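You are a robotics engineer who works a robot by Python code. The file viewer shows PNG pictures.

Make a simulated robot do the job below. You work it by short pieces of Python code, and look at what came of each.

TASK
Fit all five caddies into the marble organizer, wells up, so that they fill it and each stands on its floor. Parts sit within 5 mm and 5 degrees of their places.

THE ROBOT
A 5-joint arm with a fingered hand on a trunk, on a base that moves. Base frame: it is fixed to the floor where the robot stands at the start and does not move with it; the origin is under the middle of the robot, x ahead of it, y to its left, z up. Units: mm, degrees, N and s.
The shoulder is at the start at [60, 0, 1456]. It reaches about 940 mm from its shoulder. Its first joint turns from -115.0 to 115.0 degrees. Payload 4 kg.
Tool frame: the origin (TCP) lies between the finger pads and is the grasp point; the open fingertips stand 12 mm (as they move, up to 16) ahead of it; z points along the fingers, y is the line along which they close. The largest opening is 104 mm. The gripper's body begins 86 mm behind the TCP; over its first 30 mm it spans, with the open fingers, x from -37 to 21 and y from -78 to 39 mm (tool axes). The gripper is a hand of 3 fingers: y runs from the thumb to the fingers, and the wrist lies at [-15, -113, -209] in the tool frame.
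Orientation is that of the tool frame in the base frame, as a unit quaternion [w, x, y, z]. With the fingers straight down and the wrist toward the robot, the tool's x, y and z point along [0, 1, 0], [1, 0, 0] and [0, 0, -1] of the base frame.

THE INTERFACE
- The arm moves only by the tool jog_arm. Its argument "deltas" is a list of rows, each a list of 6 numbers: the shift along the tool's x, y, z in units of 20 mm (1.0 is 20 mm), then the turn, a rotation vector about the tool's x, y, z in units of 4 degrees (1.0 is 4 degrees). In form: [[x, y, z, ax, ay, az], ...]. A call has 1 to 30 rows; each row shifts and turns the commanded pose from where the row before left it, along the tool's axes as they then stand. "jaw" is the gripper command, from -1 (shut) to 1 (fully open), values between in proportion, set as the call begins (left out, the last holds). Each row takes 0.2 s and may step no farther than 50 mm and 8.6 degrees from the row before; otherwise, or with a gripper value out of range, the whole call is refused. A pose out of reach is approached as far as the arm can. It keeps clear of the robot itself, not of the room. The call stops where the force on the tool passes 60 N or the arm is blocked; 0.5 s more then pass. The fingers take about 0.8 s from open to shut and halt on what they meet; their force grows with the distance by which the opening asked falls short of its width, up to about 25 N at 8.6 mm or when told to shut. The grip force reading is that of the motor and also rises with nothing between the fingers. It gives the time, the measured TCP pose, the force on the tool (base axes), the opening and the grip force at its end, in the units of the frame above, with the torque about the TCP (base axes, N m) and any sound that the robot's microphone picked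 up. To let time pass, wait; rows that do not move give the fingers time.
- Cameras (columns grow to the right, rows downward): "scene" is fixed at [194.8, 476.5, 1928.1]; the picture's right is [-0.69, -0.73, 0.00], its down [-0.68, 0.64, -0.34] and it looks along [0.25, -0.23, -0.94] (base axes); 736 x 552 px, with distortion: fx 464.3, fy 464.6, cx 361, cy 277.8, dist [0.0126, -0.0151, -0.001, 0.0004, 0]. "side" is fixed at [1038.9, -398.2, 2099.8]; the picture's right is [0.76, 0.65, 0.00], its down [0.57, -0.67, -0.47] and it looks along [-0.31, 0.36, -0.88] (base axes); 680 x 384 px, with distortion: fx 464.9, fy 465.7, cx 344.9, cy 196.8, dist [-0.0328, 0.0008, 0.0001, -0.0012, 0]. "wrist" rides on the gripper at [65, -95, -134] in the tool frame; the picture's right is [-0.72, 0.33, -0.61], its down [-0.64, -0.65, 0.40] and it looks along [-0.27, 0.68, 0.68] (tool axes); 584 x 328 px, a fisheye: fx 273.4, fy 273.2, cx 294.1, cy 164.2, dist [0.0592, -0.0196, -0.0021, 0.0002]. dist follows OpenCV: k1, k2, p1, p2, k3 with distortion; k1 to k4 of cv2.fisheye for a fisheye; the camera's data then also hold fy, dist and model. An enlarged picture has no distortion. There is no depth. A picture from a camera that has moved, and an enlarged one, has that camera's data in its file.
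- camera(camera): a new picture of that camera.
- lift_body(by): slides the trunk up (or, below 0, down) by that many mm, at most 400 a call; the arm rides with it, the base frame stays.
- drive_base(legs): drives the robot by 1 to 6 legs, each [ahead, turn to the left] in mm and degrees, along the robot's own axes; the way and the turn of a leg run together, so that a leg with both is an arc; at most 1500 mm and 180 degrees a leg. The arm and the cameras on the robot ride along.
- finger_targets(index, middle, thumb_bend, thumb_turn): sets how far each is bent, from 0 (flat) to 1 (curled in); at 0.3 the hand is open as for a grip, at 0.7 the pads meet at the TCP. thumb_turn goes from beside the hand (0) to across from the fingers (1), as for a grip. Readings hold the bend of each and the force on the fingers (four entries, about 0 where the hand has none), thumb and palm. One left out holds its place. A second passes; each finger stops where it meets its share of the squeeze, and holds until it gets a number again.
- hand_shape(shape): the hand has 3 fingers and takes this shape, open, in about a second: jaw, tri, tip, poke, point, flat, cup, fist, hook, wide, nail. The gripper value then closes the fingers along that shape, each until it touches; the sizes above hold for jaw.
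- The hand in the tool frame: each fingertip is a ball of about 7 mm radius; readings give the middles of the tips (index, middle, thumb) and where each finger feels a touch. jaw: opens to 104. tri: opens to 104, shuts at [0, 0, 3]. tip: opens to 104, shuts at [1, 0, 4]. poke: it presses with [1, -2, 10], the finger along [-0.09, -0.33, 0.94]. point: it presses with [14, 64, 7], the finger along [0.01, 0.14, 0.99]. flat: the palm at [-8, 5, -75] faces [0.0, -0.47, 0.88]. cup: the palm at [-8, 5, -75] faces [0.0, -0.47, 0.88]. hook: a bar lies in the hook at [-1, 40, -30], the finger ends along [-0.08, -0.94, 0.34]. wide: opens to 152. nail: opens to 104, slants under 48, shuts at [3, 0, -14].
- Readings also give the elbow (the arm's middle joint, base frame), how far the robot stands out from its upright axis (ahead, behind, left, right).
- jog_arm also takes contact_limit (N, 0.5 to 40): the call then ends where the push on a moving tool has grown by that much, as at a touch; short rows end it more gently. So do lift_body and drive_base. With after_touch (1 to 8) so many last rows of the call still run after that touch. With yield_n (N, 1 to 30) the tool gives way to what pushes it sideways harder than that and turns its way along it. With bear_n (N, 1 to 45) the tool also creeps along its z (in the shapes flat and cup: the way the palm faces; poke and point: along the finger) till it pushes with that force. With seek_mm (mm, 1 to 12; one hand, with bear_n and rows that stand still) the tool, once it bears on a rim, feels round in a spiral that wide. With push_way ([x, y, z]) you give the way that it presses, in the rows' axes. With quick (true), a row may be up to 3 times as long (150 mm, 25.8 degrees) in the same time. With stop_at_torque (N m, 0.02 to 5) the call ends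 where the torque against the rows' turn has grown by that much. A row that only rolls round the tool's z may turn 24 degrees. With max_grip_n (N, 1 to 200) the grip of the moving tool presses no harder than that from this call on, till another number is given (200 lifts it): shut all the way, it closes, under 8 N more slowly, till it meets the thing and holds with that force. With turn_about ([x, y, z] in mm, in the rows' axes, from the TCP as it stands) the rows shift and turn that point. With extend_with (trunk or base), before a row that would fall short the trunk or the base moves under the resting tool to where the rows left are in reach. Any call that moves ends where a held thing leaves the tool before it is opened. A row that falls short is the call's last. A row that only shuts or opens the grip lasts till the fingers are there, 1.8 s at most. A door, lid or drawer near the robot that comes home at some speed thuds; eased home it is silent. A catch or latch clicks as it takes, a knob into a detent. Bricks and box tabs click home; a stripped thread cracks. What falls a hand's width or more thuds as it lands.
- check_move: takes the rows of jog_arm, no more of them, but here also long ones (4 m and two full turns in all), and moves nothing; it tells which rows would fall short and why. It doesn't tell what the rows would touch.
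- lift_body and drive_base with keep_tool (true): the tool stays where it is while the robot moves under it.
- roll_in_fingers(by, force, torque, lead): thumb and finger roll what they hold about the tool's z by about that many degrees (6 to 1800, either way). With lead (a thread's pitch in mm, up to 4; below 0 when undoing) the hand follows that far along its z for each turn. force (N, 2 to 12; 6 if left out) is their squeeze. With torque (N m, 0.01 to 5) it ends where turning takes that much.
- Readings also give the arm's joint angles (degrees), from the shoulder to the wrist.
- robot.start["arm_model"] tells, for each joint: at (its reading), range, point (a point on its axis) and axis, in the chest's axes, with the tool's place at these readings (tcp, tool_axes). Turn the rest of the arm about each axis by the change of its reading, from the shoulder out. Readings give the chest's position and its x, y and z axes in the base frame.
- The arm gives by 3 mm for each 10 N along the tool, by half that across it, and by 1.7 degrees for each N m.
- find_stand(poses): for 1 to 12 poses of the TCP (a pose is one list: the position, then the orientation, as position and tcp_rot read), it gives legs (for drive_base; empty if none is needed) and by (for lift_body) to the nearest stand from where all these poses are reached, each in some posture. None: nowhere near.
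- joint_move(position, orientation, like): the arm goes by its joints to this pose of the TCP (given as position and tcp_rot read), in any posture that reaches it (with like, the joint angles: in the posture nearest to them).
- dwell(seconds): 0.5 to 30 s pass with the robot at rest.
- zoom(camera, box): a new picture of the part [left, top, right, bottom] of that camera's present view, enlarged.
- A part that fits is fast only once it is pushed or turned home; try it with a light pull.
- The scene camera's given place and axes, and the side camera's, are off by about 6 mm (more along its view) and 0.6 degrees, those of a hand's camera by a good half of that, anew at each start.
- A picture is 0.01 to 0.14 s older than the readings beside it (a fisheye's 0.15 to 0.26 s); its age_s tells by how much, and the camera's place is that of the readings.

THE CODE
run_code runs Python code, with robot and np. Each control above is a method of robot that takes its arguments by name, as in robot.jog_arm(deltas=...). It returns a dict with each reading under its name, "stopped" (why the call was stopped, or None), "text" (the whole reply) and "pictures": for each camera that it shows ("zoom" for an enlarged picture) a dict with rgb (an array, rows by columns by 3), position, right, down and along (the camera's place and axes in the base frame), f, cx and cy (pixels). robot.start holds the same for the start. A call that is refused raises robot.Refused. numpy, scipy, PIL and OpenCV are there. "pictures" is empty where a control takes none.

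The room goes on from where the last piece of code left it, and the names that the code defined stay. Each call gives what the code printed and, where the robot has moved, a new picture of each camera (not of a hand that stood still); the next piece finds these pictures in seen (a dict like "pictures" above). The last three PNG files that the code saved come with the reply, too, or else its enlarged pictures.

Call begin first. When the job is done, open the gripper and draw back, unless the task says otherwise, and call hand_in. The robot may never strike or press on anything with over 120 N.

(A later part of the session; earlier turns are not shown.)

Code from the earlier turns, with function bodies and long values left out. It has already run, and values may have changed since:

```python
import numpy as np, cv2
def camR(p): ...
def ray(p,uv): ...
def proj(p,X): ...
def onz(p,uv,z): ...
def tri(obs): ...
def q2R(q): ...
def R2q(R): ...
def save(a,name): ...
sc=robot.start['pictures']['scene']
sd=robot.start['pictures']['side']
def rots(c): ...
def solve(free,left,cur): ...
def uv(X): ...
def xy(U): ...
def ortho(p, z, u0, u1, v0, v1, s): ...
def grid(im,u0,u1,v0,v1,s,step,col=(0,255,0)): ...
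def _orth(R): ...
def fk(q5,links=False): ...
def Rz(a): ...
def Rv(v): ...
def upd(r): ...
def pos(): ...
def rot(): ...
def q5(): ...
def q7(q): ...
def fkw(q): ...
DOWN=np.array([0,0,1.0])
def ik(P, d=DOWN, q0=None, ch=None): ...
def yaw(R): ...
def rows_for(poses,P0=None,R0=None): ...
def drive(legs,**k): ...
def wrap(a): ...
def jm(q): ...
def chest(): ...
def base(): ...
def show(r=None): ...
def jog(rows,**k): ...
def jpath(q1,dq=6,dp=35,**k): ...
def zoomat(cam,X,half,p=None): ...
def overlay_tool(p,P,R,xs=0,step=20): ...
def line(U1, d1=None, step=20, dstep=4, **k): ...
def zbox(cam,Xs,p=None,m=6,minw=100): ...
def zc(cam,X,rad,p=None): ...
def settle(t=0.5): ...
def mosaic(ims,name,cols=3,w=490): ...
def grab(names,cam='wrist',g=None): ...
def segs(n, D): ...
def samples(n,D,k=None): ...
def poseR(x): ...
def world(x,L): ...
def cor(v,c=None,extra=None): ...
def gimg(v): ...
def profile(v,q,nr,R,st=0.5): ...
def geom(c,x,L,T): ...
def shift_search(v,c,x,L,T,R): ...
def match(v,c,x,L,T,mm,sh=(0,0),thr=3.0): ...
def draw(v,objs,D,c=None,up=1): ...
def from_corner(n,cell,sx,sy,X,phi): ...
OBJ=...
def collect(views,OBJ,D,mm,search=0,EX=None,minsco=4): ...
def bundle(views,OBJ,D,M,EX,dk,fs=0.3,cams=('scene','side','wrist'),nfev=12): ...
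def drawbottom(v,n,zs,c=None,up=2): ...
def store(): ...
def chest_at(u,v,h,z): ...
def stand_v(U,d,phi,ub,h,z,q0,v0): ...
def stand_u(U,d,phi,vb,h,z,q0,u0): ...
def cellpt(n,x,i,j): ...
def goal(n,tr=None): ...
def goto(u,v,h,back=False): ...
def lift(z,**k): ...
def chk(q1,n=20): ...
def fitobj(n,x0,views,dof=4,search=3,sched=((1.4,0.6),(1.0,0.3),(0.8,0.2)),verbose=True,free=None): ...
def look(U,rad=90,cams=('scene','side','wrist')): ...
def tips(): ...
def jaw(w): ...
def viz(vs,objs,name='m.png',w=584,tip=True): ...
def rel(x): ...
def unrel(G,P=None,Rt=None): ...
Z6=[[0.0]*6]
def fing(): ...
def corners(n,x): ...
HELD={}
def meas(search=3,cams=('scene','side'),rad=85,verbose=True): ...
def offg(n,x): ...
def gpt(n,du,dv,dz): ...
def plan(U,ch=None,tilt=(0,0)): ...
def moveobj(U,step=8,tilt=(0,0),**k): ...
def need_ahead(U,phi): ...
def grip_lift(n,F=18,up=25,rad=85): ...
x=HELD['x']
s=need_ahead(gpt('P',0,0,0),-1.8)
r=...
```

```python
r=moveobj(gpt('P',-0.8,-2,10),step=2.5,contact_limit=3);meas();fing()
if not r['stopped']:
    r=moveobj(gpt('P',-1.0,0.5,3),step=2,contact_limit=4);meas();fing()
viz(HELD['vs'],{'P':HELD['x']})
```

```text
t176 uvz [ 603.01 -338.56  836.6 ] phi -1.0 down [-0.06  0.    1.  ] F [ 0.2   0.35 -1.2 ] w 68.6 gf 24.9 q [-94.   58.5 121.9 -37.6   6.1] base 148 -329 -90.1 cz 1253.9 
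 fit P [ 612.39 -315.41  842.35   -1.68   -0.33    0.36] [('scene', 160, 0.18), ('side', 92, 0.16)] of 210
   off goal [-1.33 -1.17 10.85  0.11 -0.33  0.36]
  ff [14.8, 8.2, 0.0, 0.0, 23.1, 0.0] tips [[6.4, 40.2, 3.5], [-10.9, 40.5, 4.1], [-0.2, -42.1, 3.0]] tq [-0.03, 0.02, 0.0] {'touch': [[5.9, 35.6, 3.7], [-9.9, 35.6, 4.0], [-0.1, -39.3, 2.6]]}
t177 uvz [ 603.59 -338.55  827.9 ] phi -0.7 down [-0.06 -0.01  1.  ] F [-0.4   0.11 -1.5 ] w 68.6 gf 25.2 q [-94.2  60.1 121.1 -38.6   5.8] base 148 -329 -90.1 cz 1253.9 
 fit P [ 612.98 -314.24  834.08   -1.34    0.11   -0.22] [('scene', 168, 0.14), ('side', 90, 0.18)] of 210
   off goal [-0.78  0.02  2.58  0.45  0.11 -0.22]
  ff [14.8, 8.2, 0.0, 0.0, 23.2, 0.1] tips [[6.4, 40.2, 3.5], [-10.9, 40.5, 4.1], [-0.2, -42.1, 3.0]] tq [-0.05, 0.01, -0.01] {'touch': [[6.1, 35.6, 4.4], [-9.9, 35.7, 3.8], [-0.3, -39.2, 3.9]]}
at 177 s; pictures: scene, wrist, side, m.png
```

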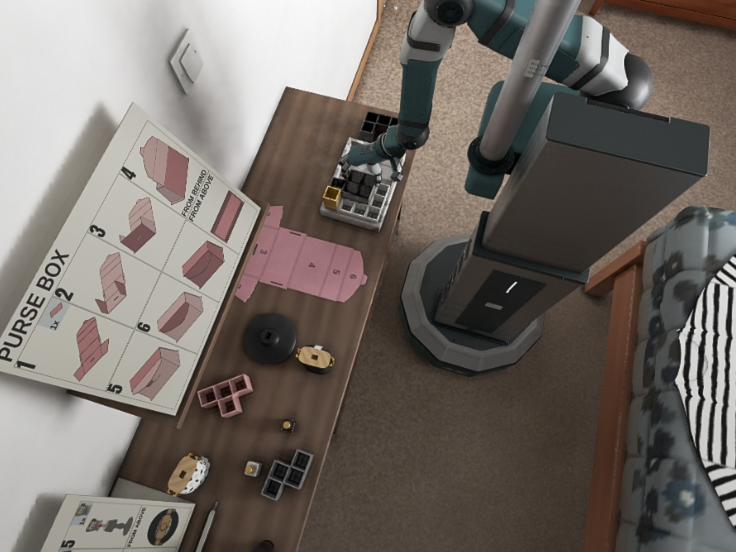

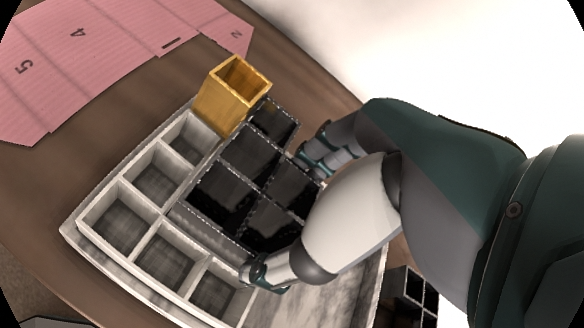

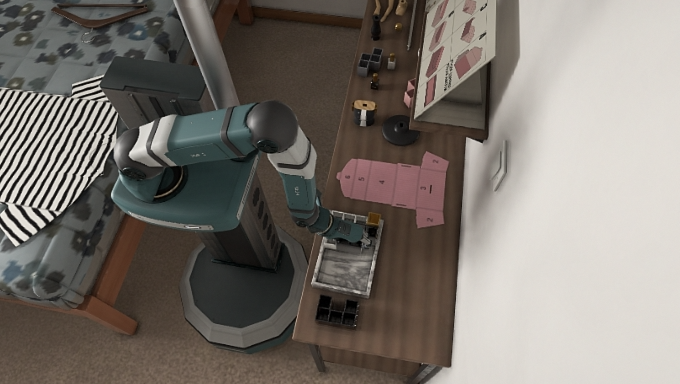

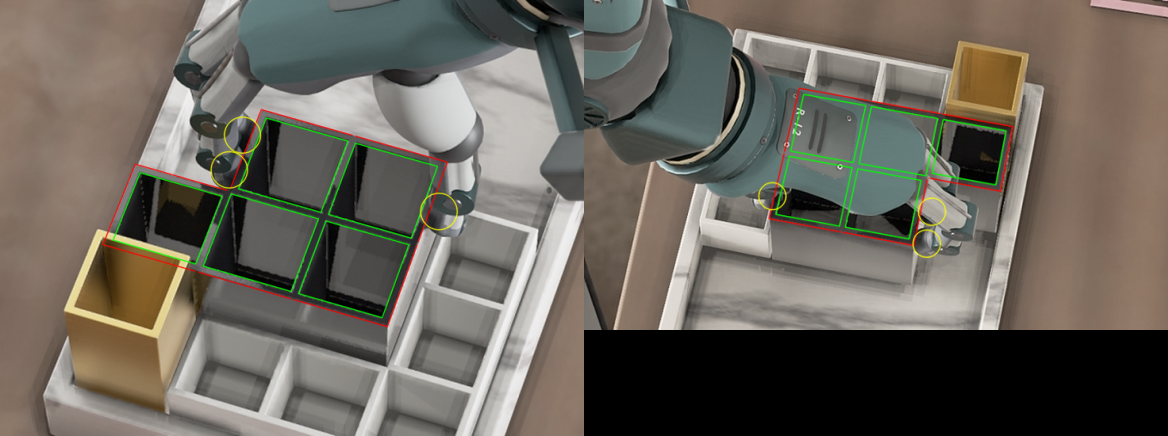

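```python
r=moveobj(gpt('P',-1.8,1.8,1.5),step=1,contact_limit=4);meas()
line(uv(pos())+[0,0,-3],step=1,contact_limit=3);meas()
jog(Z6*4,jaw=jaw(88))
line(uv(pos())+[0,0,30],step=6,contact_limit=5)
line([640,-440,940],DOWN,step=20)
settle()
def check(names,rad=85):
    allv=[]
    for n in names:
        vs=look(OBJ[n],rad,('scene','side'));OBJ[n]=fitobj(n,OBJ[n],vs,dof=6,search=2);print('   ',n,'off goal',offg(n,OBJ[n]));allv=vs
    viz(allv,{n:OBJ[n] for n in names},tip=False)
OBJ['P']=HELD['x'];check(['V','P'])
```

```text
t178 uvz [ 603.68 -336.99  827.4 ] phi -0.7 down [-0.06 -0.    1.  ] F [ 0.06 -1.3  -1.8 ] w 68.6 gf 25.4 q [-94.3  60.1 121.2 -38.8   5.9] base 148 -329 -90.1 cz 1253.9 
 fit P [ 612.08 -313.98  832.98   -1.4     0.22   -0.33] [('scene', 155, 0.14), ('side', 94, 0.2)] of 210
   off goal [-1.68  0.25  1.48  0.38  0.22 -0.33]
t180 uvz [ 604.27 -336.98  825.5 ] phi -0.7 down [-0.06 -0.    1.  ] F [-0.79 -1.97 -0.6 ] w 68.4 gf 25.1 q [-94.2  60.4 120.9 -38.8   5.9] base 148 -329 -90.1 cz 1253.8 STOP stopped in row 3: the force on the tool changed by as much as was asked; the commanded pose now lies on the row's line, as far along as the tool got
 fit P [ 612.47 -313.73  831.57   -1.37   -0.04   -0.04] [('scene', 156, 0.14), ('side', 88, 0.18)] of 210
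   off goal [-1.3   0.52  0.07  0.41 -0.04 -0.04]
t181 uvz [ 603.99 -337.05  824.7 ] phi -0.6 down [-0.06 -0.    1.  ] F [-0.28  0.51 -0.3 ] w 89.3 gf 0.1 q [-94.3  60.5 121.  -38.9   5.9] base 148 -329 -90.1 cz 1253.9 
t183 uvz [ 602.82 -335.68  853.7 ] phi -0.6 down [-0.06 -0.    1.  ] F [0.24 0.21 0.1 ] w 89.3 gf 0.0 q [-94.3  55.3 124.  -36.7   5.9] base 148 -329 -90.1 cz 1253.9 
t185 uvz [ 641.47 -439.75  941.7 ] phi -7.6 down [0. 0. 1.] F [ 0.7   0.41 -0.9 ] w 89.3 gf 0.1 q [-82.4  41.4 123.1 -21.2  -0.2] base 148 -329 -90.1 cz 1253.9 
 fit V [ 568.21 -281.26  807.57   -1.64    0.06   -0.04] [('scene', 168, 0.16), ('side', 88, 0.15)] of 224
    V off goal [-0.95  1.19  0.07  0.14  0.06 -0.04]
 fit P [ 612.1  -313.77  831.3    -1.34    0.38    0.03] [('scene', 157, 0.16), ('side', 123, 0.16)] of 210
    P off goal [-1.67  0.46 -0.2   0.44  0.38  0.03]
at 185 s; pictures: scene, wrist, side, m.png
```

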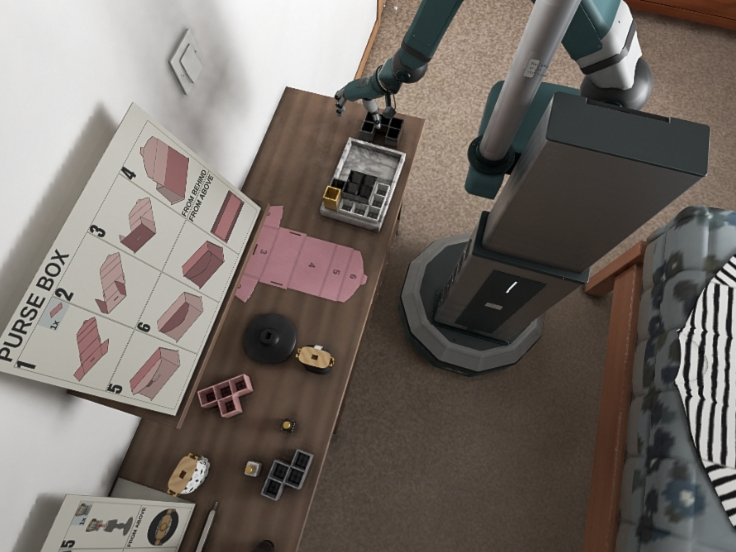

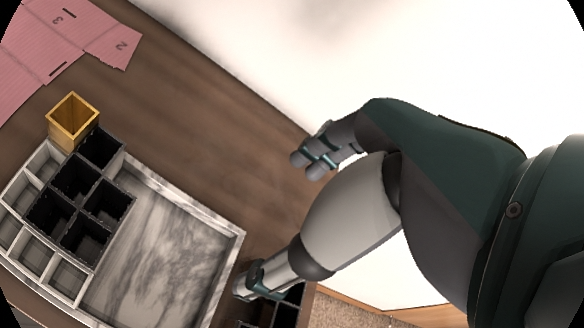

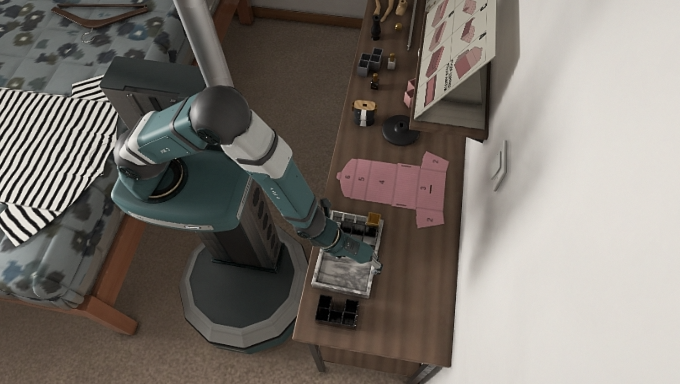

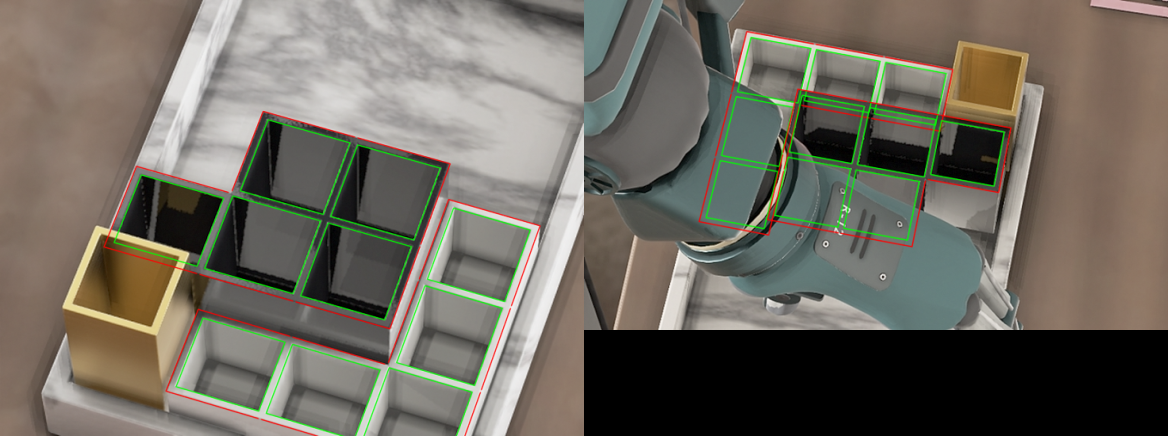

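```python
store()
u0,v0,h0=base()
drive([[v0+1070,0]])
drive([[0,wrap(0-base()[2])]])
Upick=cellpt('U',OBJ['U'],0,1+2.5/38)+[0,0,-6.5];print(Upick)
u0,v0,h0=base();ub,q,ph,e=stand_u(Upick,DOWN,OBJ['U'][3],v0,h0,1252,[-88,60,110,-30,0],550);print(ub,q,ph,e)
drive([[ub-u0,0]])
```

```text
t189 uvz [  643.47 -1173.68   940.5 ] phi -7.2 down [0. 0. 1.] F [-0.72 -0.05  0.7 ] w 89.3 gf 0.0 q [-82.4  41.5 123.  -21.3  -0.2] base 148 -1066 -89.7 cz 1252.5 
t193 uvz [ 258.89 -572.78  940.  ] phi 82.4 down [0. 0. 1.] F [-0.21 -0.57  0.4 ] w 89.3 gf 0.0 q [-82.4  41.5 123.  -21.3  -0.2] base 147 -1066 -0.1 cz 1252.5 
[ 598.36 -561.04  795.16]
554.0512300072194 [-90.18  66.22 109.06 -32.28  -0.01] 90.07059432514575 1.9423988329529898e-13
t196 uvz [ 668.67 -574.62  940.5 ] phi 82.1 down [0. 0. 1.] F [ 0.1  -0.63  1.3 ] w 89.3 gf 0.0 q [-82.4  41.5 123.  -21.3  -0.2] base 554 -1068 -0.3 cz 1253.5
at 196 s; pictures: scene, wrist, side
```

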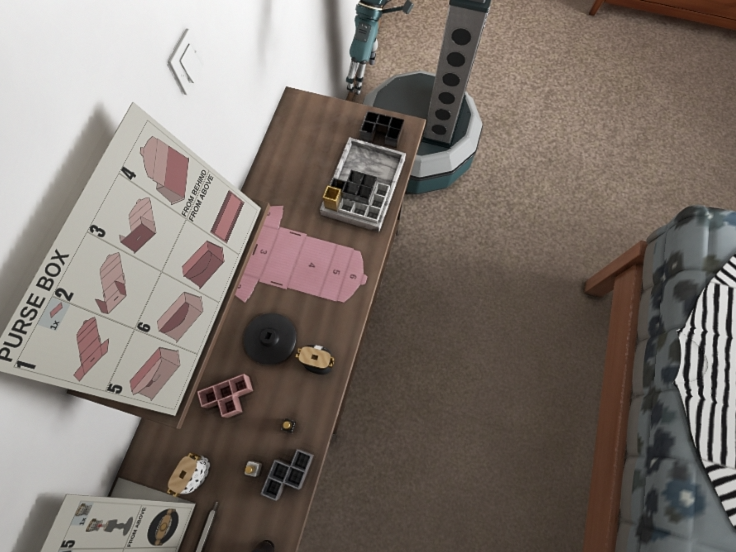

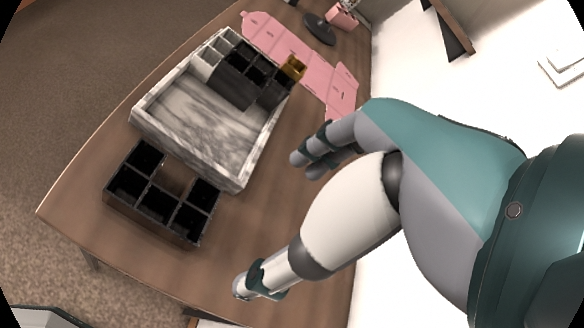

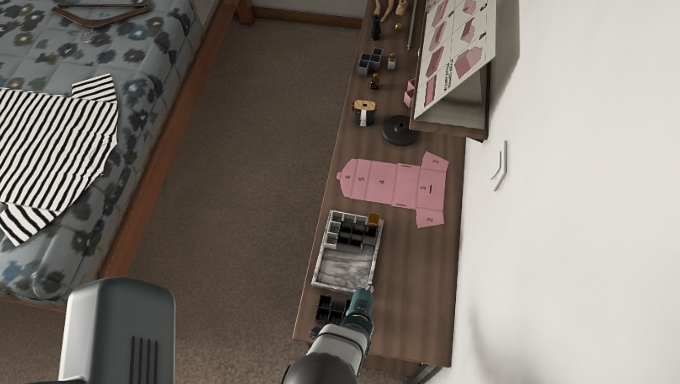

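```python
zs=robot.zoom(camera='wrist',box=[300,0,500,90])['pictures']['zoom'];zs['cam']='wrist';save(zs['rgb'],'shelf.png')
line(Upick+[0,0,90],DOWN,jaw=jaw(50));line(Upick+[0,0,26],DOWN,step=10);settle();show();print(Upick,tips())
vs=look(OBJ['U'],75);OBJ['U']=fitobj('U',OBJ['U'],vs[:1],free=[0,1,3]);fitobj('U',OBJ['U'],vs[2:],free=[0,1,3]);viz(vs,{'U':OBJ['U']})
```

```text
t198 uvz [ 599.18 -560.59  886.3 ] phi 90.3 down [0. 0. 1.] F [-0.58 -0.01  1.2 ] w 45.1 gf 0.0 q [-90.3  51.5 117.4 -25.8  -0.2] base 555 -1067 -0.3 cz 1254.1 
t199 uvz [ 597.02 -562.12  820.2 ] phi 90.3 down [0. 0. 1.] F [-0.5  -0.06  0.  ] w 49.5 gf 0.0 q [-90.6  62.4 111.4 -30.8   0.1] base 555 -1067 -0.3 cz 1254.1 
t200 uvz [ 597.01 -562.35  820.4 ] phi 90.3 down [0. 0. 1.] F [ 0.77  0.94 -1.1 ] w 49.5 gf 0.0 q [-90.6  62.3 111.5 -30.8   0.1] base 555 -1067 -0.3 cz 1254.1 
[ 598.36 -561.04  795.16] [[ 590.97 -531.58  816.47]
 [ 608.37 -530.09  816.11]
 [ 597.57 -595.44  818.02]]
 fit U [ 600.97 -545.69  801.66   90.01    0.      0.  ] [('scene', 181, 0.09)] of 224
 fit U [ 602.29 -543.71  801.66   90.01    0.      0.  ] [('wrist', 120, 0.16)] of 224
at 200 s; pictures: scene, wrist, side, shelf.png, m.png
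```

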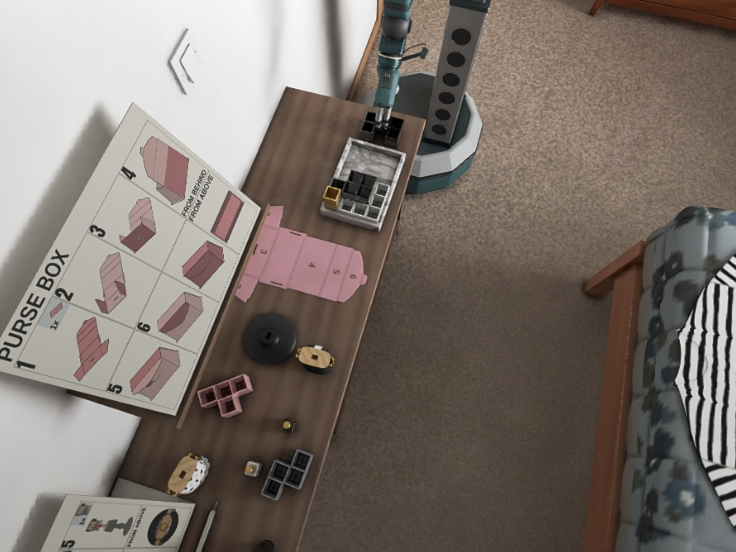

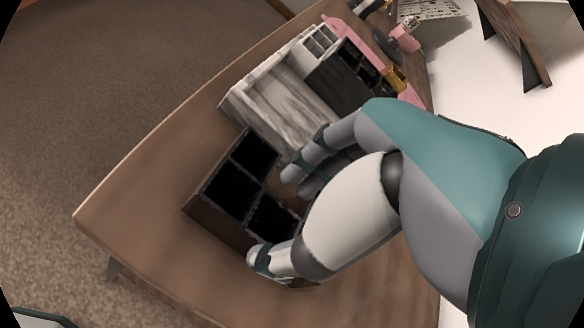

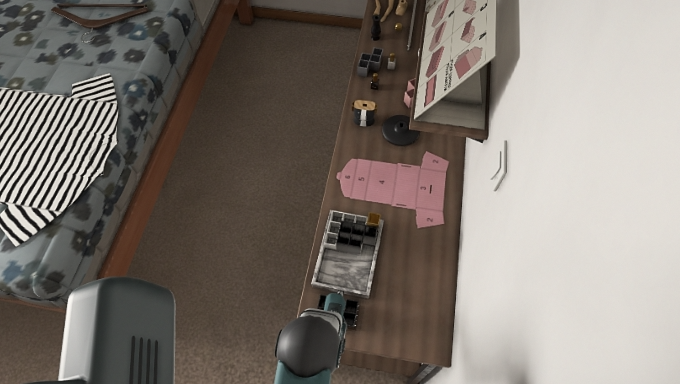

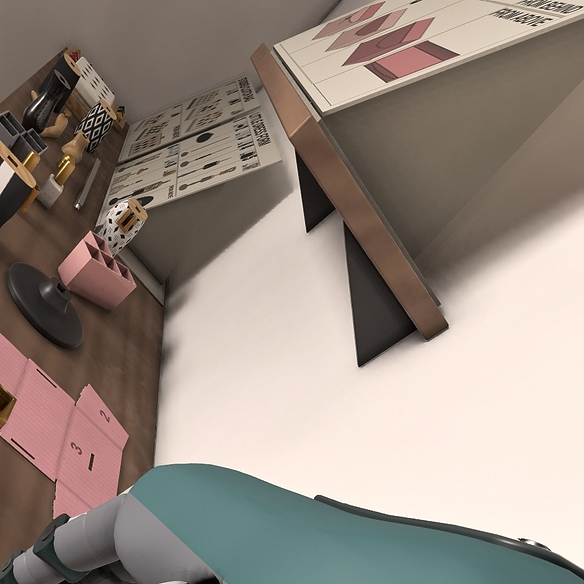

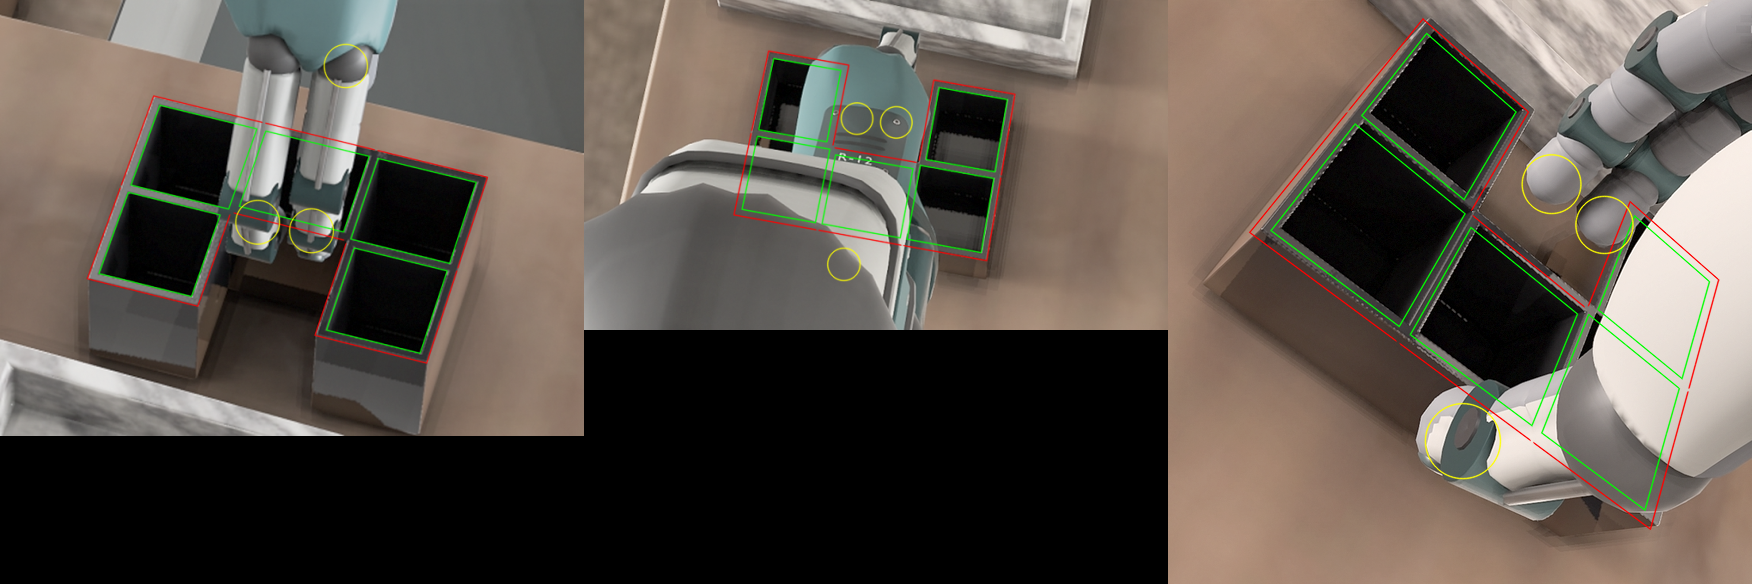

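```python
Upick=np.array([599.0,-560.5,795.0])
line(Upick+[0,0,16],DOWN,step=5)
r=line(Upick,DOWN,step=3,contact_limit=3);print(Upick,tips())
if not r['stopped']: grip_lift('U',F=20,rad=75)
```

```text
t201 uvz [ 599.18 -559.79  811.2 ] phi 89.8 down [-0.  0.  1.] F [-0.61  0.35  0.9 ] w 49.5 gf 0.0 q [-90.3  63.9 110.3 -31.1   0.3] base 555 -1067 -0.3 cz 1254.1 
t202 uvz [ 600.   -559.57  794.8 ] phi 89.8 down [-0.  0.  1.] F [ 0.39  0.47 -0.3 ] w 49.5 gf 0.1 q [-90.3  66.6 108.5 -32.    0.2] base 555 -1067 -0.3 cz 1254.1 
[ 599.  -560.5  795. ] [[ 594.2  -528.75  790.87]
 [ 611.6  -527.42  790.43]
 [ 600.28 -592.67  792.45]]
t204 uvz [ 599.95 -559.65  794.7 ] phi 89.8 down [-0. -0.  1.] F [-0.71  0.18  0.5 ] w 31.7 gf 19.8 q [-90.3  66.6 108.5 -32.    0.2] base 555 -1067 -0.3 cz 1254.1 
  ff [12.3, 6.0, 0.1, 0.1, 18.5, 0.0] tips [[5.4, 22.3, 4.0], [-10.7, 23.3, 3.1], [-0.2, -23.5, 2.9]] tq [0.02, 0.06, -0.01] {'touch': [[4.5, 17.6, 4.5], [-10.7, 18.5, 3.3], [-0.5, -18.8, 2.5]]}
 fit U [ 601.17 -546.23  801.69   89.81    0.08   -0.04] [('scene', 173, 0.1), ('side', 105, 0.16)] of 224
t205 uvz [ 597.01 -560.96  818.4 ] phi 89.9 down [-0. -0.  1.] F [-0.42 -0.33 -0.3 ] w 31.6 gf 20.1 q [-90.4  62.5 111.3 -30.7   0.3] base 555 -1067 -0.3 cz 1254.1 
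  ff [12.6, 6.0, 0.0, 0.0, 18.6, 0.0] tips [[5.4, 22.3, 4.0], [-10.7, 23.3, 3.1], [-0.2, -23.5, 2.9]] tq [-0.03, -0.01, 0.03] {'touch': [[5.4, 18.3, 4.1], [-11.4, 18.6, 3.1], [0.1, -18.6, 3.2]]}
 fit U [ 599.88 -546.37  825.89   89.56   -0.05   -0.29] [('scene', 154, 0.11), ('side', 92, 0.15)] of 224
   off goal [  46.57 -133.61   12.39   91.34   -0.05   -0.29]
at 205 s; pictures: scene, wrist, side, m.png
```

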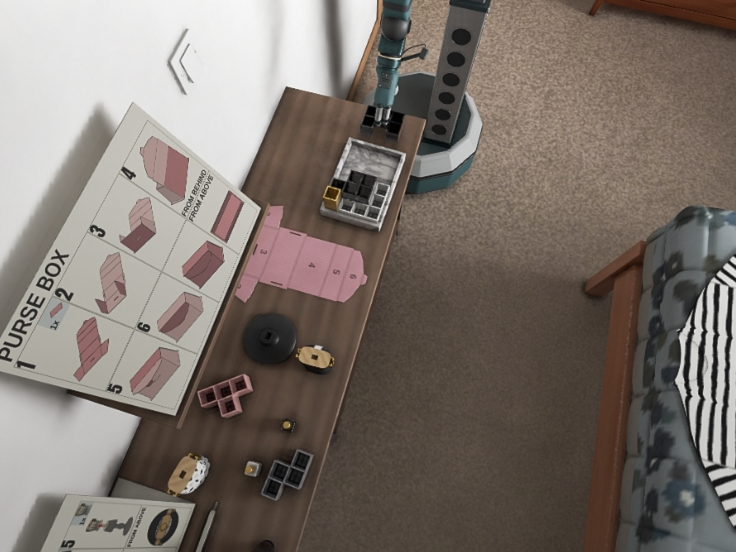

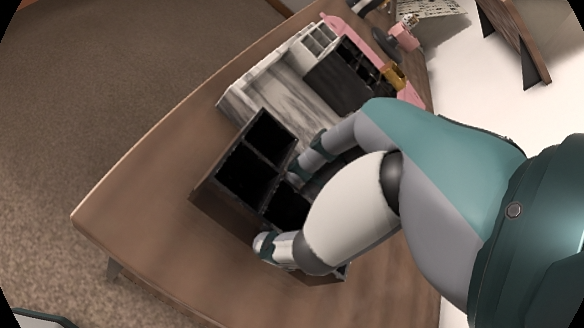

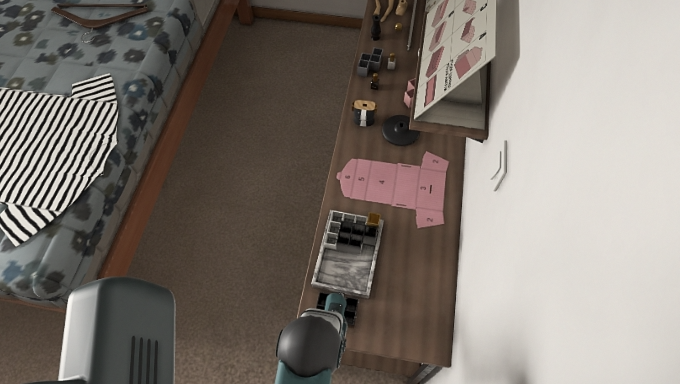

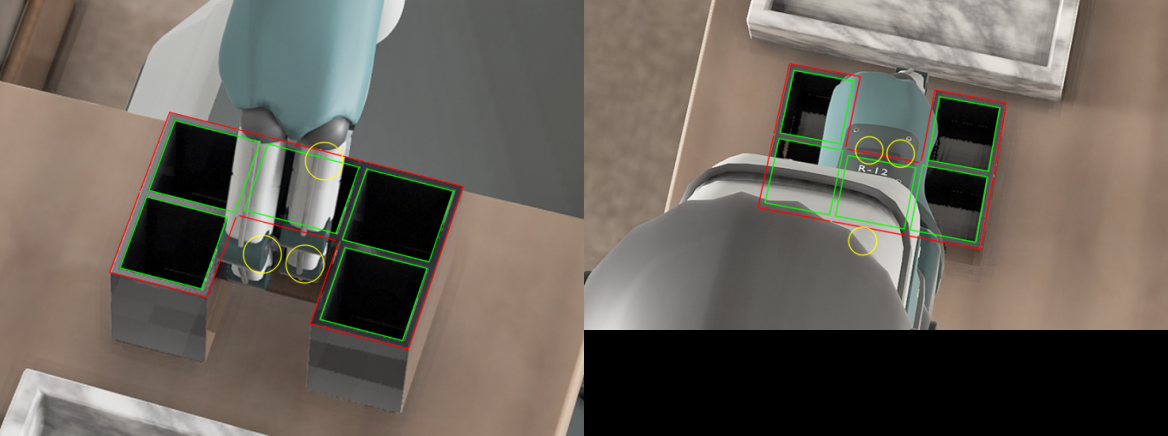

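```python
line(uv(pos())+[0,0,40],step=15)
lift(1330)
u0,v0,h0=base();drive([[105-u0,0]])
drive([[0,wrap(-90-base()[2])]])
s=need_ahead(gpt('U',0,0,0),-1.8) if False else None
P_,d_,x_,e_=plan(gpt('U',0,0,0),chest_at(base()[0],-340,base()[2],1330));print(P_,d_,x_,e_)
u0,v0,h0=base();drive([[v0+340,0]]);fing()
s=need_ahead(gpt('U',0,0,0),-1.8);print(s)
```

```text
t206 uvz [ 597.59 -562.34  859.  ] phi 89.9 down [-0.  0.  1.] F [-0.61  0.35 -0.8 ] w 31.6 gf 20.0 q [-90.4  55.7 115.3 -28.    0.3] base 555 -1067 -0.3 cz 1254.1 
t208 uvz [ 598.03 -561.78  935.6 ] phi 89.9 down [-0.  0.  1.] F [ 0.28 -0.51 -1.  ] w 31.6 gf 19.9 q [-90.4  55.5 115.4 -27.8   0.3] base 556 -1067 -0.3 cz 1327.1 
t211 uvz [ 135.41 -557.26  936.3 ] phi 90.1 down [0. 0. 1.] F [-0.4   0.11 -1.3 ] w 31.8 gf 19.8 q [-90.4  55.3 115.5 -27.7   0. ] base 90 -1064 -0.3 cz 1326.9 
t215 uvz [  600.82 -1093.75   935.8 ] phi 1.8 down [-0.  0.  1.] F [-0.14 -0.04 -1.1 ] w 31.7 gf 20.1 q [-90.4  55.3 115.5 -27.7   0. ] base 93 -1065 -88.5 cz 1327.4 
[ 543.19 -407.47  805.81] [-0.01 -0.    1.  ] [ 557.5  -411.38  813.5    -4.03   -0.     -0.  ] 3.241214565026879e-13
t219 uvz [ 588.32 -386.2   935.6 ] phi 0.9 down [-0.  0.  1.] F [ 0.29  0.3  -0.6 ] w 31.4 gf 19.9 q [-90.4  55.3 115.5 -27.7   0. ] base 80 -349 -89.6 cz 1326.8 
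  ff [11.8, 6.2, 0.1, 0.0, 17.9, 0.0] tips [[6.1, 21.7, 4.4], [-10.7, 23.3, 3.1], [0.6, -23.9, 2.6]] tq [-0.01, 0.04, -0.01] {'touch': [[6.4, 19.1, 3.9], [-11.4, 19.4, 2.3], [-0.4, -17.5, 2.5]]}
9.324230660442433
at 219 s; pictures: scene, wrist, side
```

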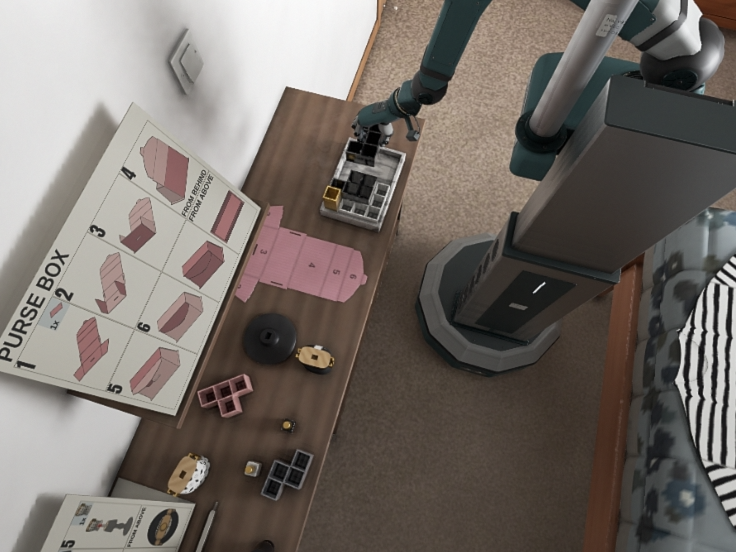

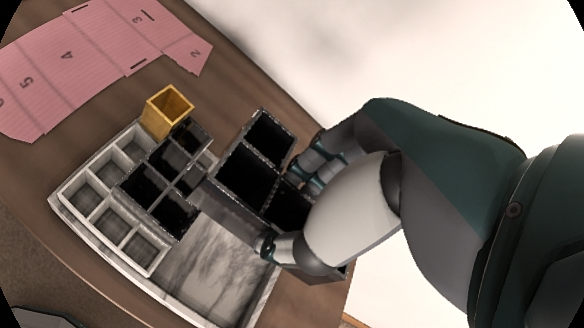

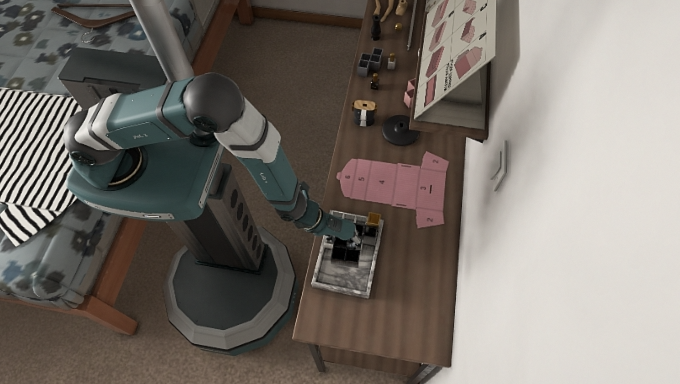

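```python
drive([[s,0]])
moveobj(gpt('U',3,-6,75),step=12);settle();meas(search=5)
s=need_ahead(gpt('U',0,0,0),-1.8);print(s)
if abs(s)>3.5: drive([[s,0]]);meas()
moveobj(gpt('U',3,-5,62),step=6);x=meas()
viz(HELD['vs'],{'U':HELD['x']})
```

```text
t220 uvz [ 587.44 -396.32  936.1 ] phi 0.9 down [-0.  0.  1.] F [ 0.53 -0.08 -0.7 ] w 31.4 gf 20.3 q [-90.4  55.3 115.5 -27.7   0. ] base 80 -359 -89.6 cz 1327.0 
t221 uvz [ 547.49 -413.32  879.1 ] phi -2.3 down [-0.01 -0.    1.  ] F [-0.12  0.19 -0.3 ] w 31.3 gf 19.8 q [-88.   63.7 117.2 -37.9   0.8] base 80 -357 -89.6 cz 1328.2 
 fit U [ 560.21 -417.46  885.88   -1.7     0.19    0.69] [('scene', 142, 0.12), ('side', 125, 0.11)] of 224
   off goal [ 2.9  -6.   72.38  0.09  0.19  0.69]
-10.51528138304881
t222 uvz [ 546.51 -399.01  879.5 ] phi -2.1 down [-0.01  0.    1.  ] F [-0.08 -0.53 -0.5 ] w 31.3 gf 19.6 q [-88.   63.7 117.3 -37.9   0.8] base 80 -342 -89.5 cz 1326.0 
 fit U [ 560.05 -405.5   888.13   -1.17    0.08   -0.1 ] [('scene', 129, 0.15), ('side', 77, 0.19)] of 224
   off goal [ 2.36  5.96 74.63  0.61  0.08 -0.1 ]
t224 uvz [ 546.98 -411.41  867.5 ] phi -3.0 down [-0.01  0.    1.  ] F [ 0.25 -0.37 -0.8 ] w 31.3 gf 19.8 q [-87.   65.7 115.7 -38.2   0.6] base 81 -346 -89.6 cz 1327.4 
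 fit U [ 560.56 -416.43  874.25   -2.63    0.12    0.83] [('scene', 141, 0.1), ('side', 131, 0.13)] of 224
   off goal [ 3.22 -4.96 60.75 -0.84  0.12  0.83]
at 224 s; pictures: scene, wrist, side, m.png
```

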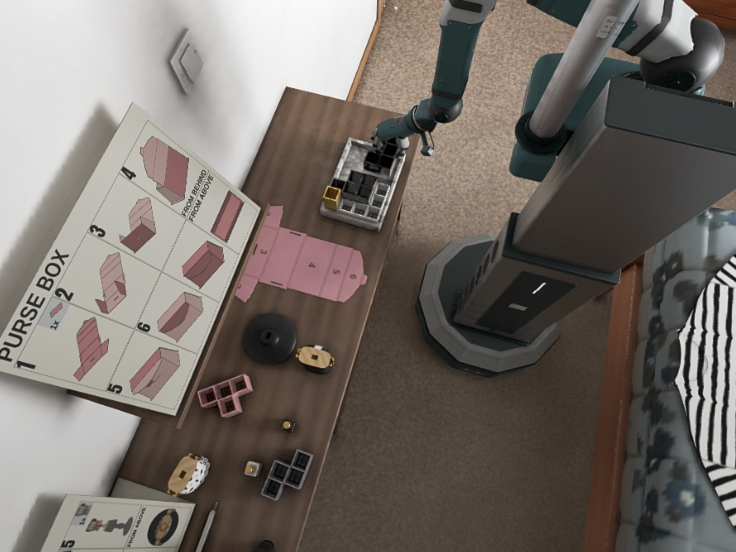

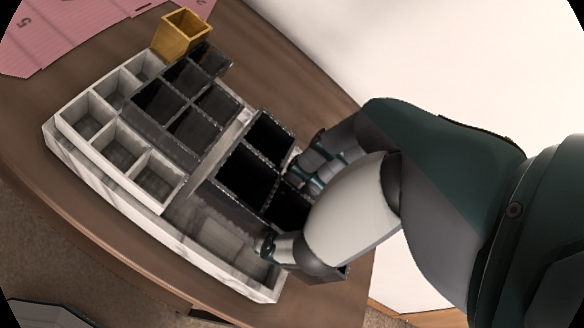

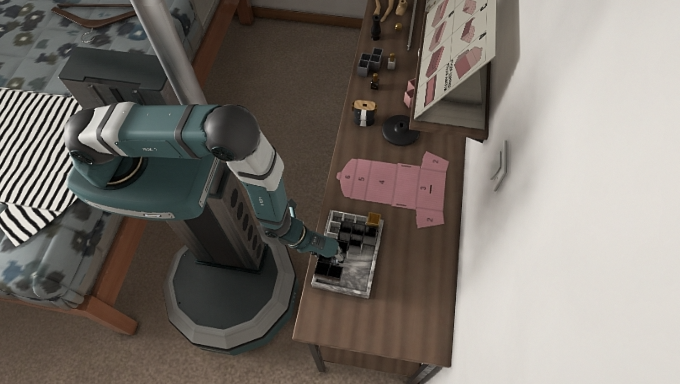

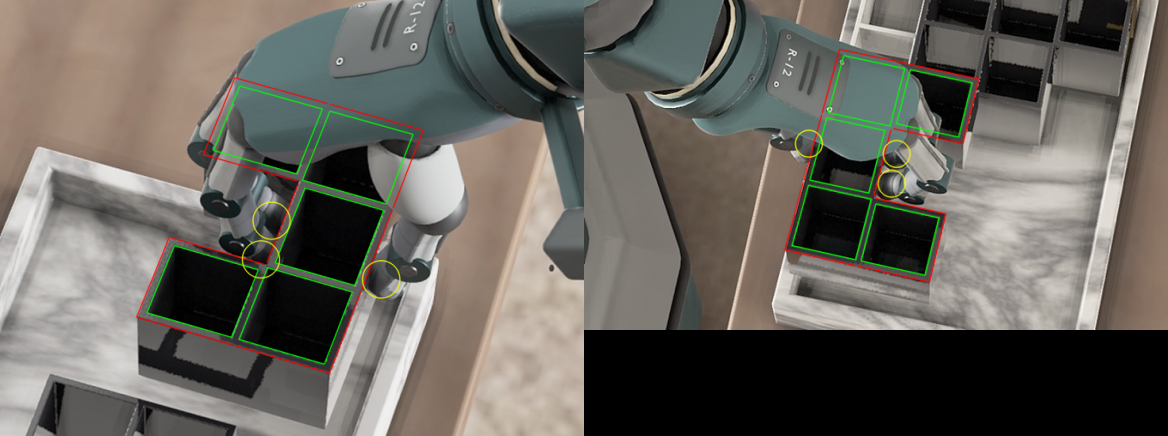

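```python
r=moveobj(gpt('U',3,-4,21),step=5,contact_limit=3);meas()
if not r['stopped']:
    moveobj(gpt('U',2,0,19));meas()
viz(HELD['vs'],{'U':HELD['x']})
```

```text
t226 uvz [ 547.03 -410.51  825.5 ] phi -2.9 down [-0.01 -0.01  1.  ] F [-0.17  0.1  -0.9 ] w 31.3 gf 20.4 q [-87.   72.9 110.6 -40.7   0.5] base 81 -346 -89.6 cz 1327.4 
 fit U [ 560.85 -415.23  833.74   -2.47   -0.13    0.4 ] [('scene', 131, 0.14), ('side', 126, 0.12)] of 224
   off goal [ 3.47 -3.75 20.24 -0.69 -0.13  0.4 ]
t227 uvz [ 544.73 -405.49  825.6 ] phi -2.4 down [-0.   -0.02  1.  ] F [-0.39  0.92 -0.9 ] w 31.3 gf 19.8 q [-87.5  73.2 110.9 -42.    0.2] base 81 -346 -89.6 cz 1327.4 
 fit U [ 558.67 -411.93  832.67   -1.88   -0.07    0.18] [('scene', 136, 0.17), ('side', 132, 0.14)] of 224
   off goal [ 1.19 -0.52 19.17 -0.09 -0.07  0.18]
at 227 s; pictures: scene, wrist, side, m.png
```

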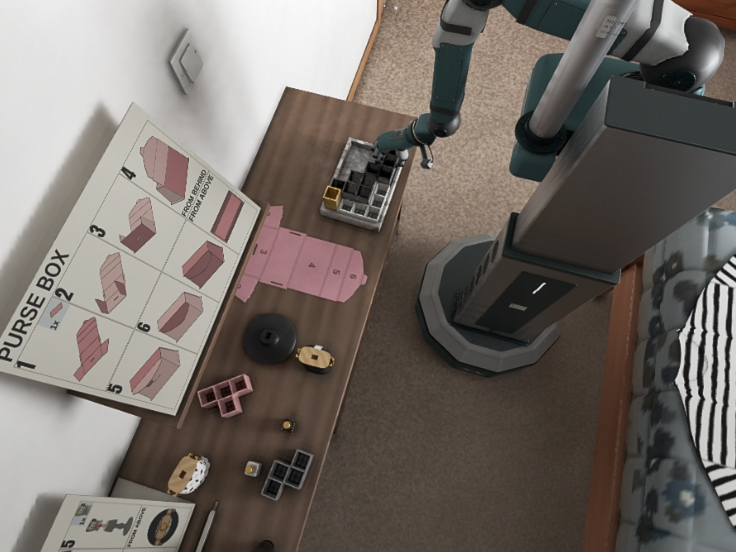

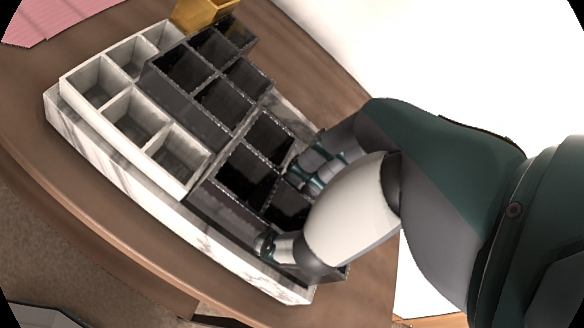

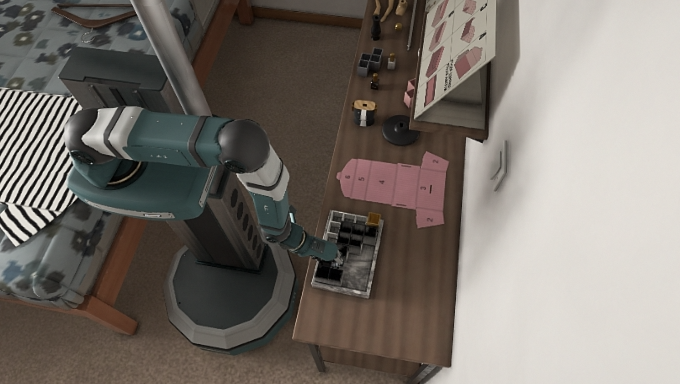

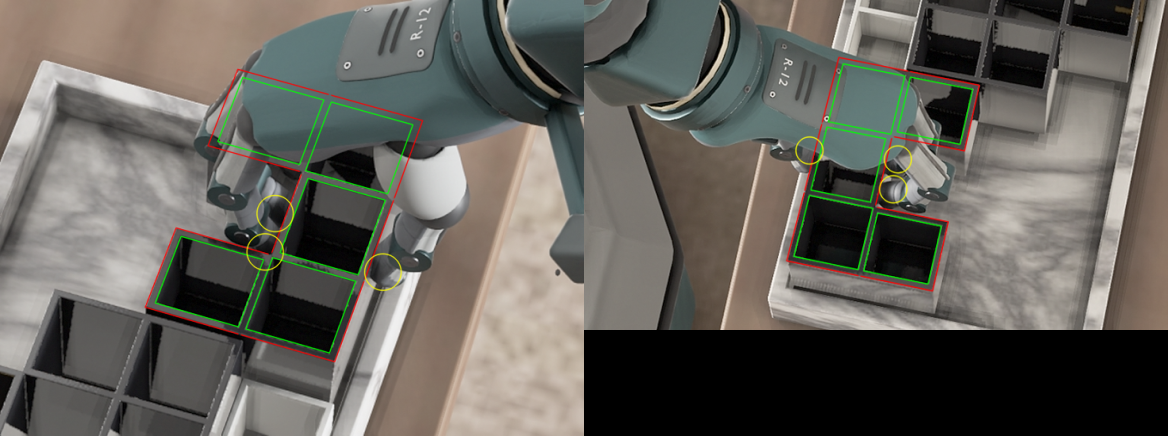

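```python
r=moveobj(gpt('U',1.5,0.1,10),step=2.5,contact_limit=3);x=meas()
if not r['stopped'] and offg('U',x)[2]<12:
    r=moveobj(gpt('U',-1.5,-1.0,2),step=2,contact_limit=4);meas()
viz(HELD['vs'],{'U':HELD['x']})
```

```text
t228 uvz [ 546.07 -406.38  815.9 ] phi -2.3 down [-0.   -0.01  1.  ] F [-1.18 -0.24 -1.  ] w 31.3 gf 19.9 q [-87.6  74.6 109.6 -42.1   0.4] base 81 -346 -89.6 cz 1327.4 
 fit U [ 559.22 -410.65  824.39   -1.87   -0.16   -0.22] [('scene', 119, 0.22), ('side', 126, 0.15)] of 224
   off goal [ 1.7   0.78 10.89 -0.09 -0.16 -0.22]
t230 uvz [ 544.12 -408.95  806.8 ] phi -2.2 down [ 0.   -0.01  1.  ] F [1.16 1.41 0.9 ] w 31.0 gf 20.2 q [-87.4  76.3 108.6 -42.8   0.1] base 81 -346 -89.6 cz 1327.4 
 fit U [ 556.24 -411.88  814.32   -1.9    -0.54   -0.25] [('scene', 109, 0.19), ('side', 116, 0.17)] of 224
   off goal [-1.24 -0.54  0.82 -0.12 -0.54 -0.25]
at 230 s; pictures: scene, wrist, side, m.png
```

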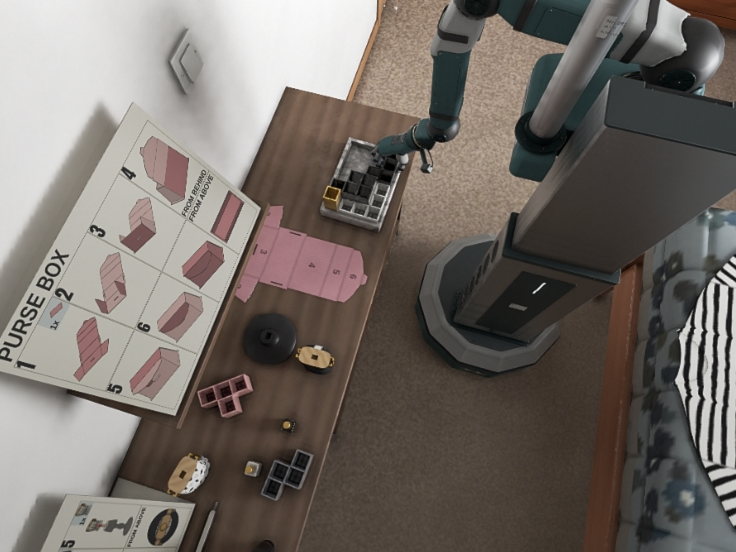

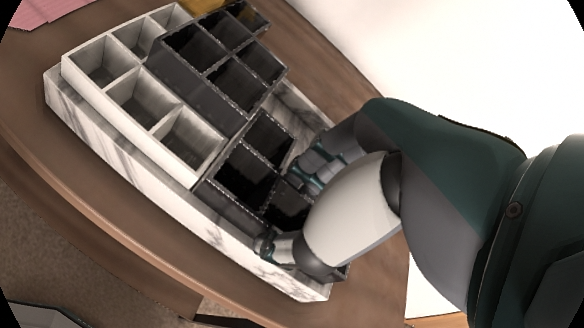

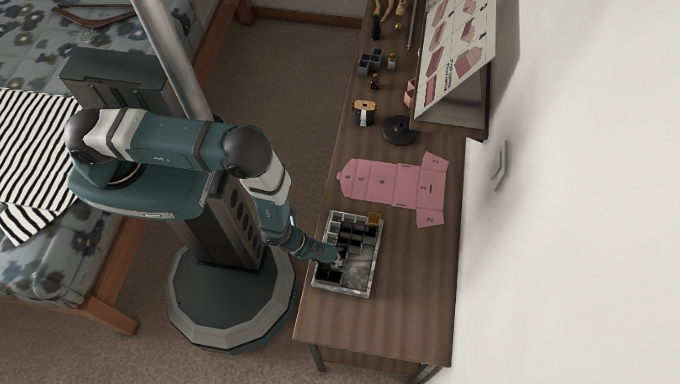

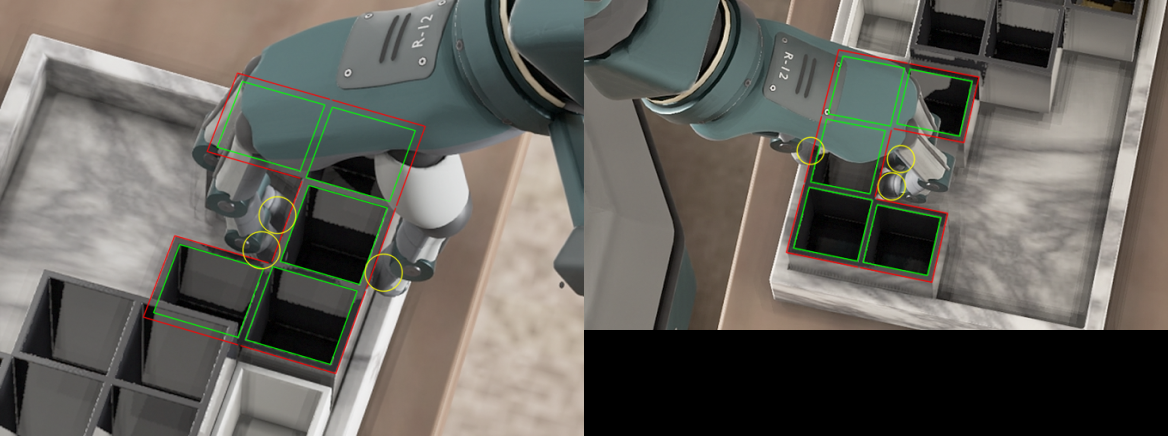

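```python
line(uv(pos())+[0,0,-1.5],step=0.8,contact_limit=3)
jog(Z6*4,jaw=jaw(48))
line(uv(pos())+[0,0,35],step=6,contact_limit=5)
line([540,-560,960],DOWN,step=20)
settle()
OBJ['U']=HELD['x'];check(['V','P','U']);store()
print('shelf',[ (uv(tri([(cor(zs),a),(cor(sd),b)])[0]),tri([(cor(zs),a),(cor(sd),b)])[1]) for a,b in [((311,115),(408,125)),((322,113),(414,121)),((447,327),(487,136))]])
print(uv(onz(cor(sc),[(179,428),(182,418),(262,206)],1075)))
for a in [(311,115),(291,140),(447,327),(427,341),(359,366),(251,58),(263,43)]:
    d=uv(ray(cor(zs),a)[0]);o=uv(cor(zs)['position']);print(a,o+d*(-90-o[1])/d[1], o+d*(400-o[1])/d[1])
```

```text
t231 uvz [ 543.96 -408.63  806.9 ] phi -2.2 down [-0.   -0.02  1.  ] F [ 2.3   0.98 -0.2 ] w 30.8 gf 19.2 q [-87.4  76.3 108.7 -42.9   0.1] base 81 -346 -89.6 cz 1327.4 STOP stopped in row 2: the force on the tool changed by as much as was asked; the commanded pose now lies on the row's line, as far along as the tool got
t233 uvz [ 542.28 -407.54  805.3 ] phi -2.3 down [-0.   -0.02  1.  ] F [ 0.57  0.59 -0.5 ] w 48.8 gf 0.1 q [-87.4  76.3 108.7 -42.9   0.1] base 81 -346 -89.6 cz 1327.4 
t234 uvz [ 541.99 -408.64  843.  ] phi -2.3 down [-0.   -0.02  1.  ] F [0.19 0.12 0.3 ] w 48.8 gf 0.1 q [-87.3  70.3 113.7 -42.    0.1] base 81 -346 -89.6 cz 1327.4 
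t237 uvz [ 541.66 -562.02  958.1 ] phi -20.0 down [0.01 0.   1.  ] F [ 0.57 -0.21  0.3 ] w 48.8 gf 0.0 q [-69.1  50.6 121.2 -28.8  -0.4] base 81 -346 -89.6 cz 1327.4 
 fit V [ 568.13 -281.27  807.58   -1.73   -0.01   -0.08] [('scene', 167, 0.14), ('side', 158, 0.1)] of 224
    V off goal [-1.03  1.17  0.08  0.06 -0.01 -0.08]
 fit P [ 612.17 -313.79  831.36   -1.22   -0.04    0.05] [('scene', 160, 0.13), ('side', 168, 0.12)] of 210
    P off goal [-1.6   0.44 -0.14  0.57 -0.04  0.05]
 fit U [ 556.64 -412.11  813.38   -1.77   -0.01   -0.09] [('scene', 173, 0.18), ('side', 202, 0.11)] of 224
    U off goal [-0.84 -0.77 -0.12  0.02 -0.01 -0.09]
shelf [(array([ 721.15,  -81.77, 1079.89]), [3.7, 3.7]), (array([ 732.32,  -68.24, 1084.9 ]), [0.3, 0.3]), (array([ 933.58,  -80.95, 1078.95]), [2.7, 2.7])]
[[ 716.44  376.63 1075.  ]
 [ 718.35  359.85 1075.  ]
 [ 733.71  -70.75 1075.  ]]
(311, 115) [ 723.08  -90.   1079.34] [ 833.05  400.   1079.94]
(291, 140) [ 725.76  -90.   1063.18] [ 838.02  400.   1049.88]
(447, 327) [ 931.35  -90.   1078.44] [1220.49  400.   1078.27]
(427, 341) [ 932.48  -90.   1063.15] [1222.61  400.   1049.83]
(359, 366) [ 916.44  -90.   1015.64] [1192.76  400.    961.43]
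(251, 58) [ 666.05  -90.   1069.73] [ 726.95  400.   1062.07]
(263, 43) [ 665.51  -90.   1078.84] [ 725.95  400.   1079.01]
at 237 s; pictures: scene, wrist, side, m.png
```

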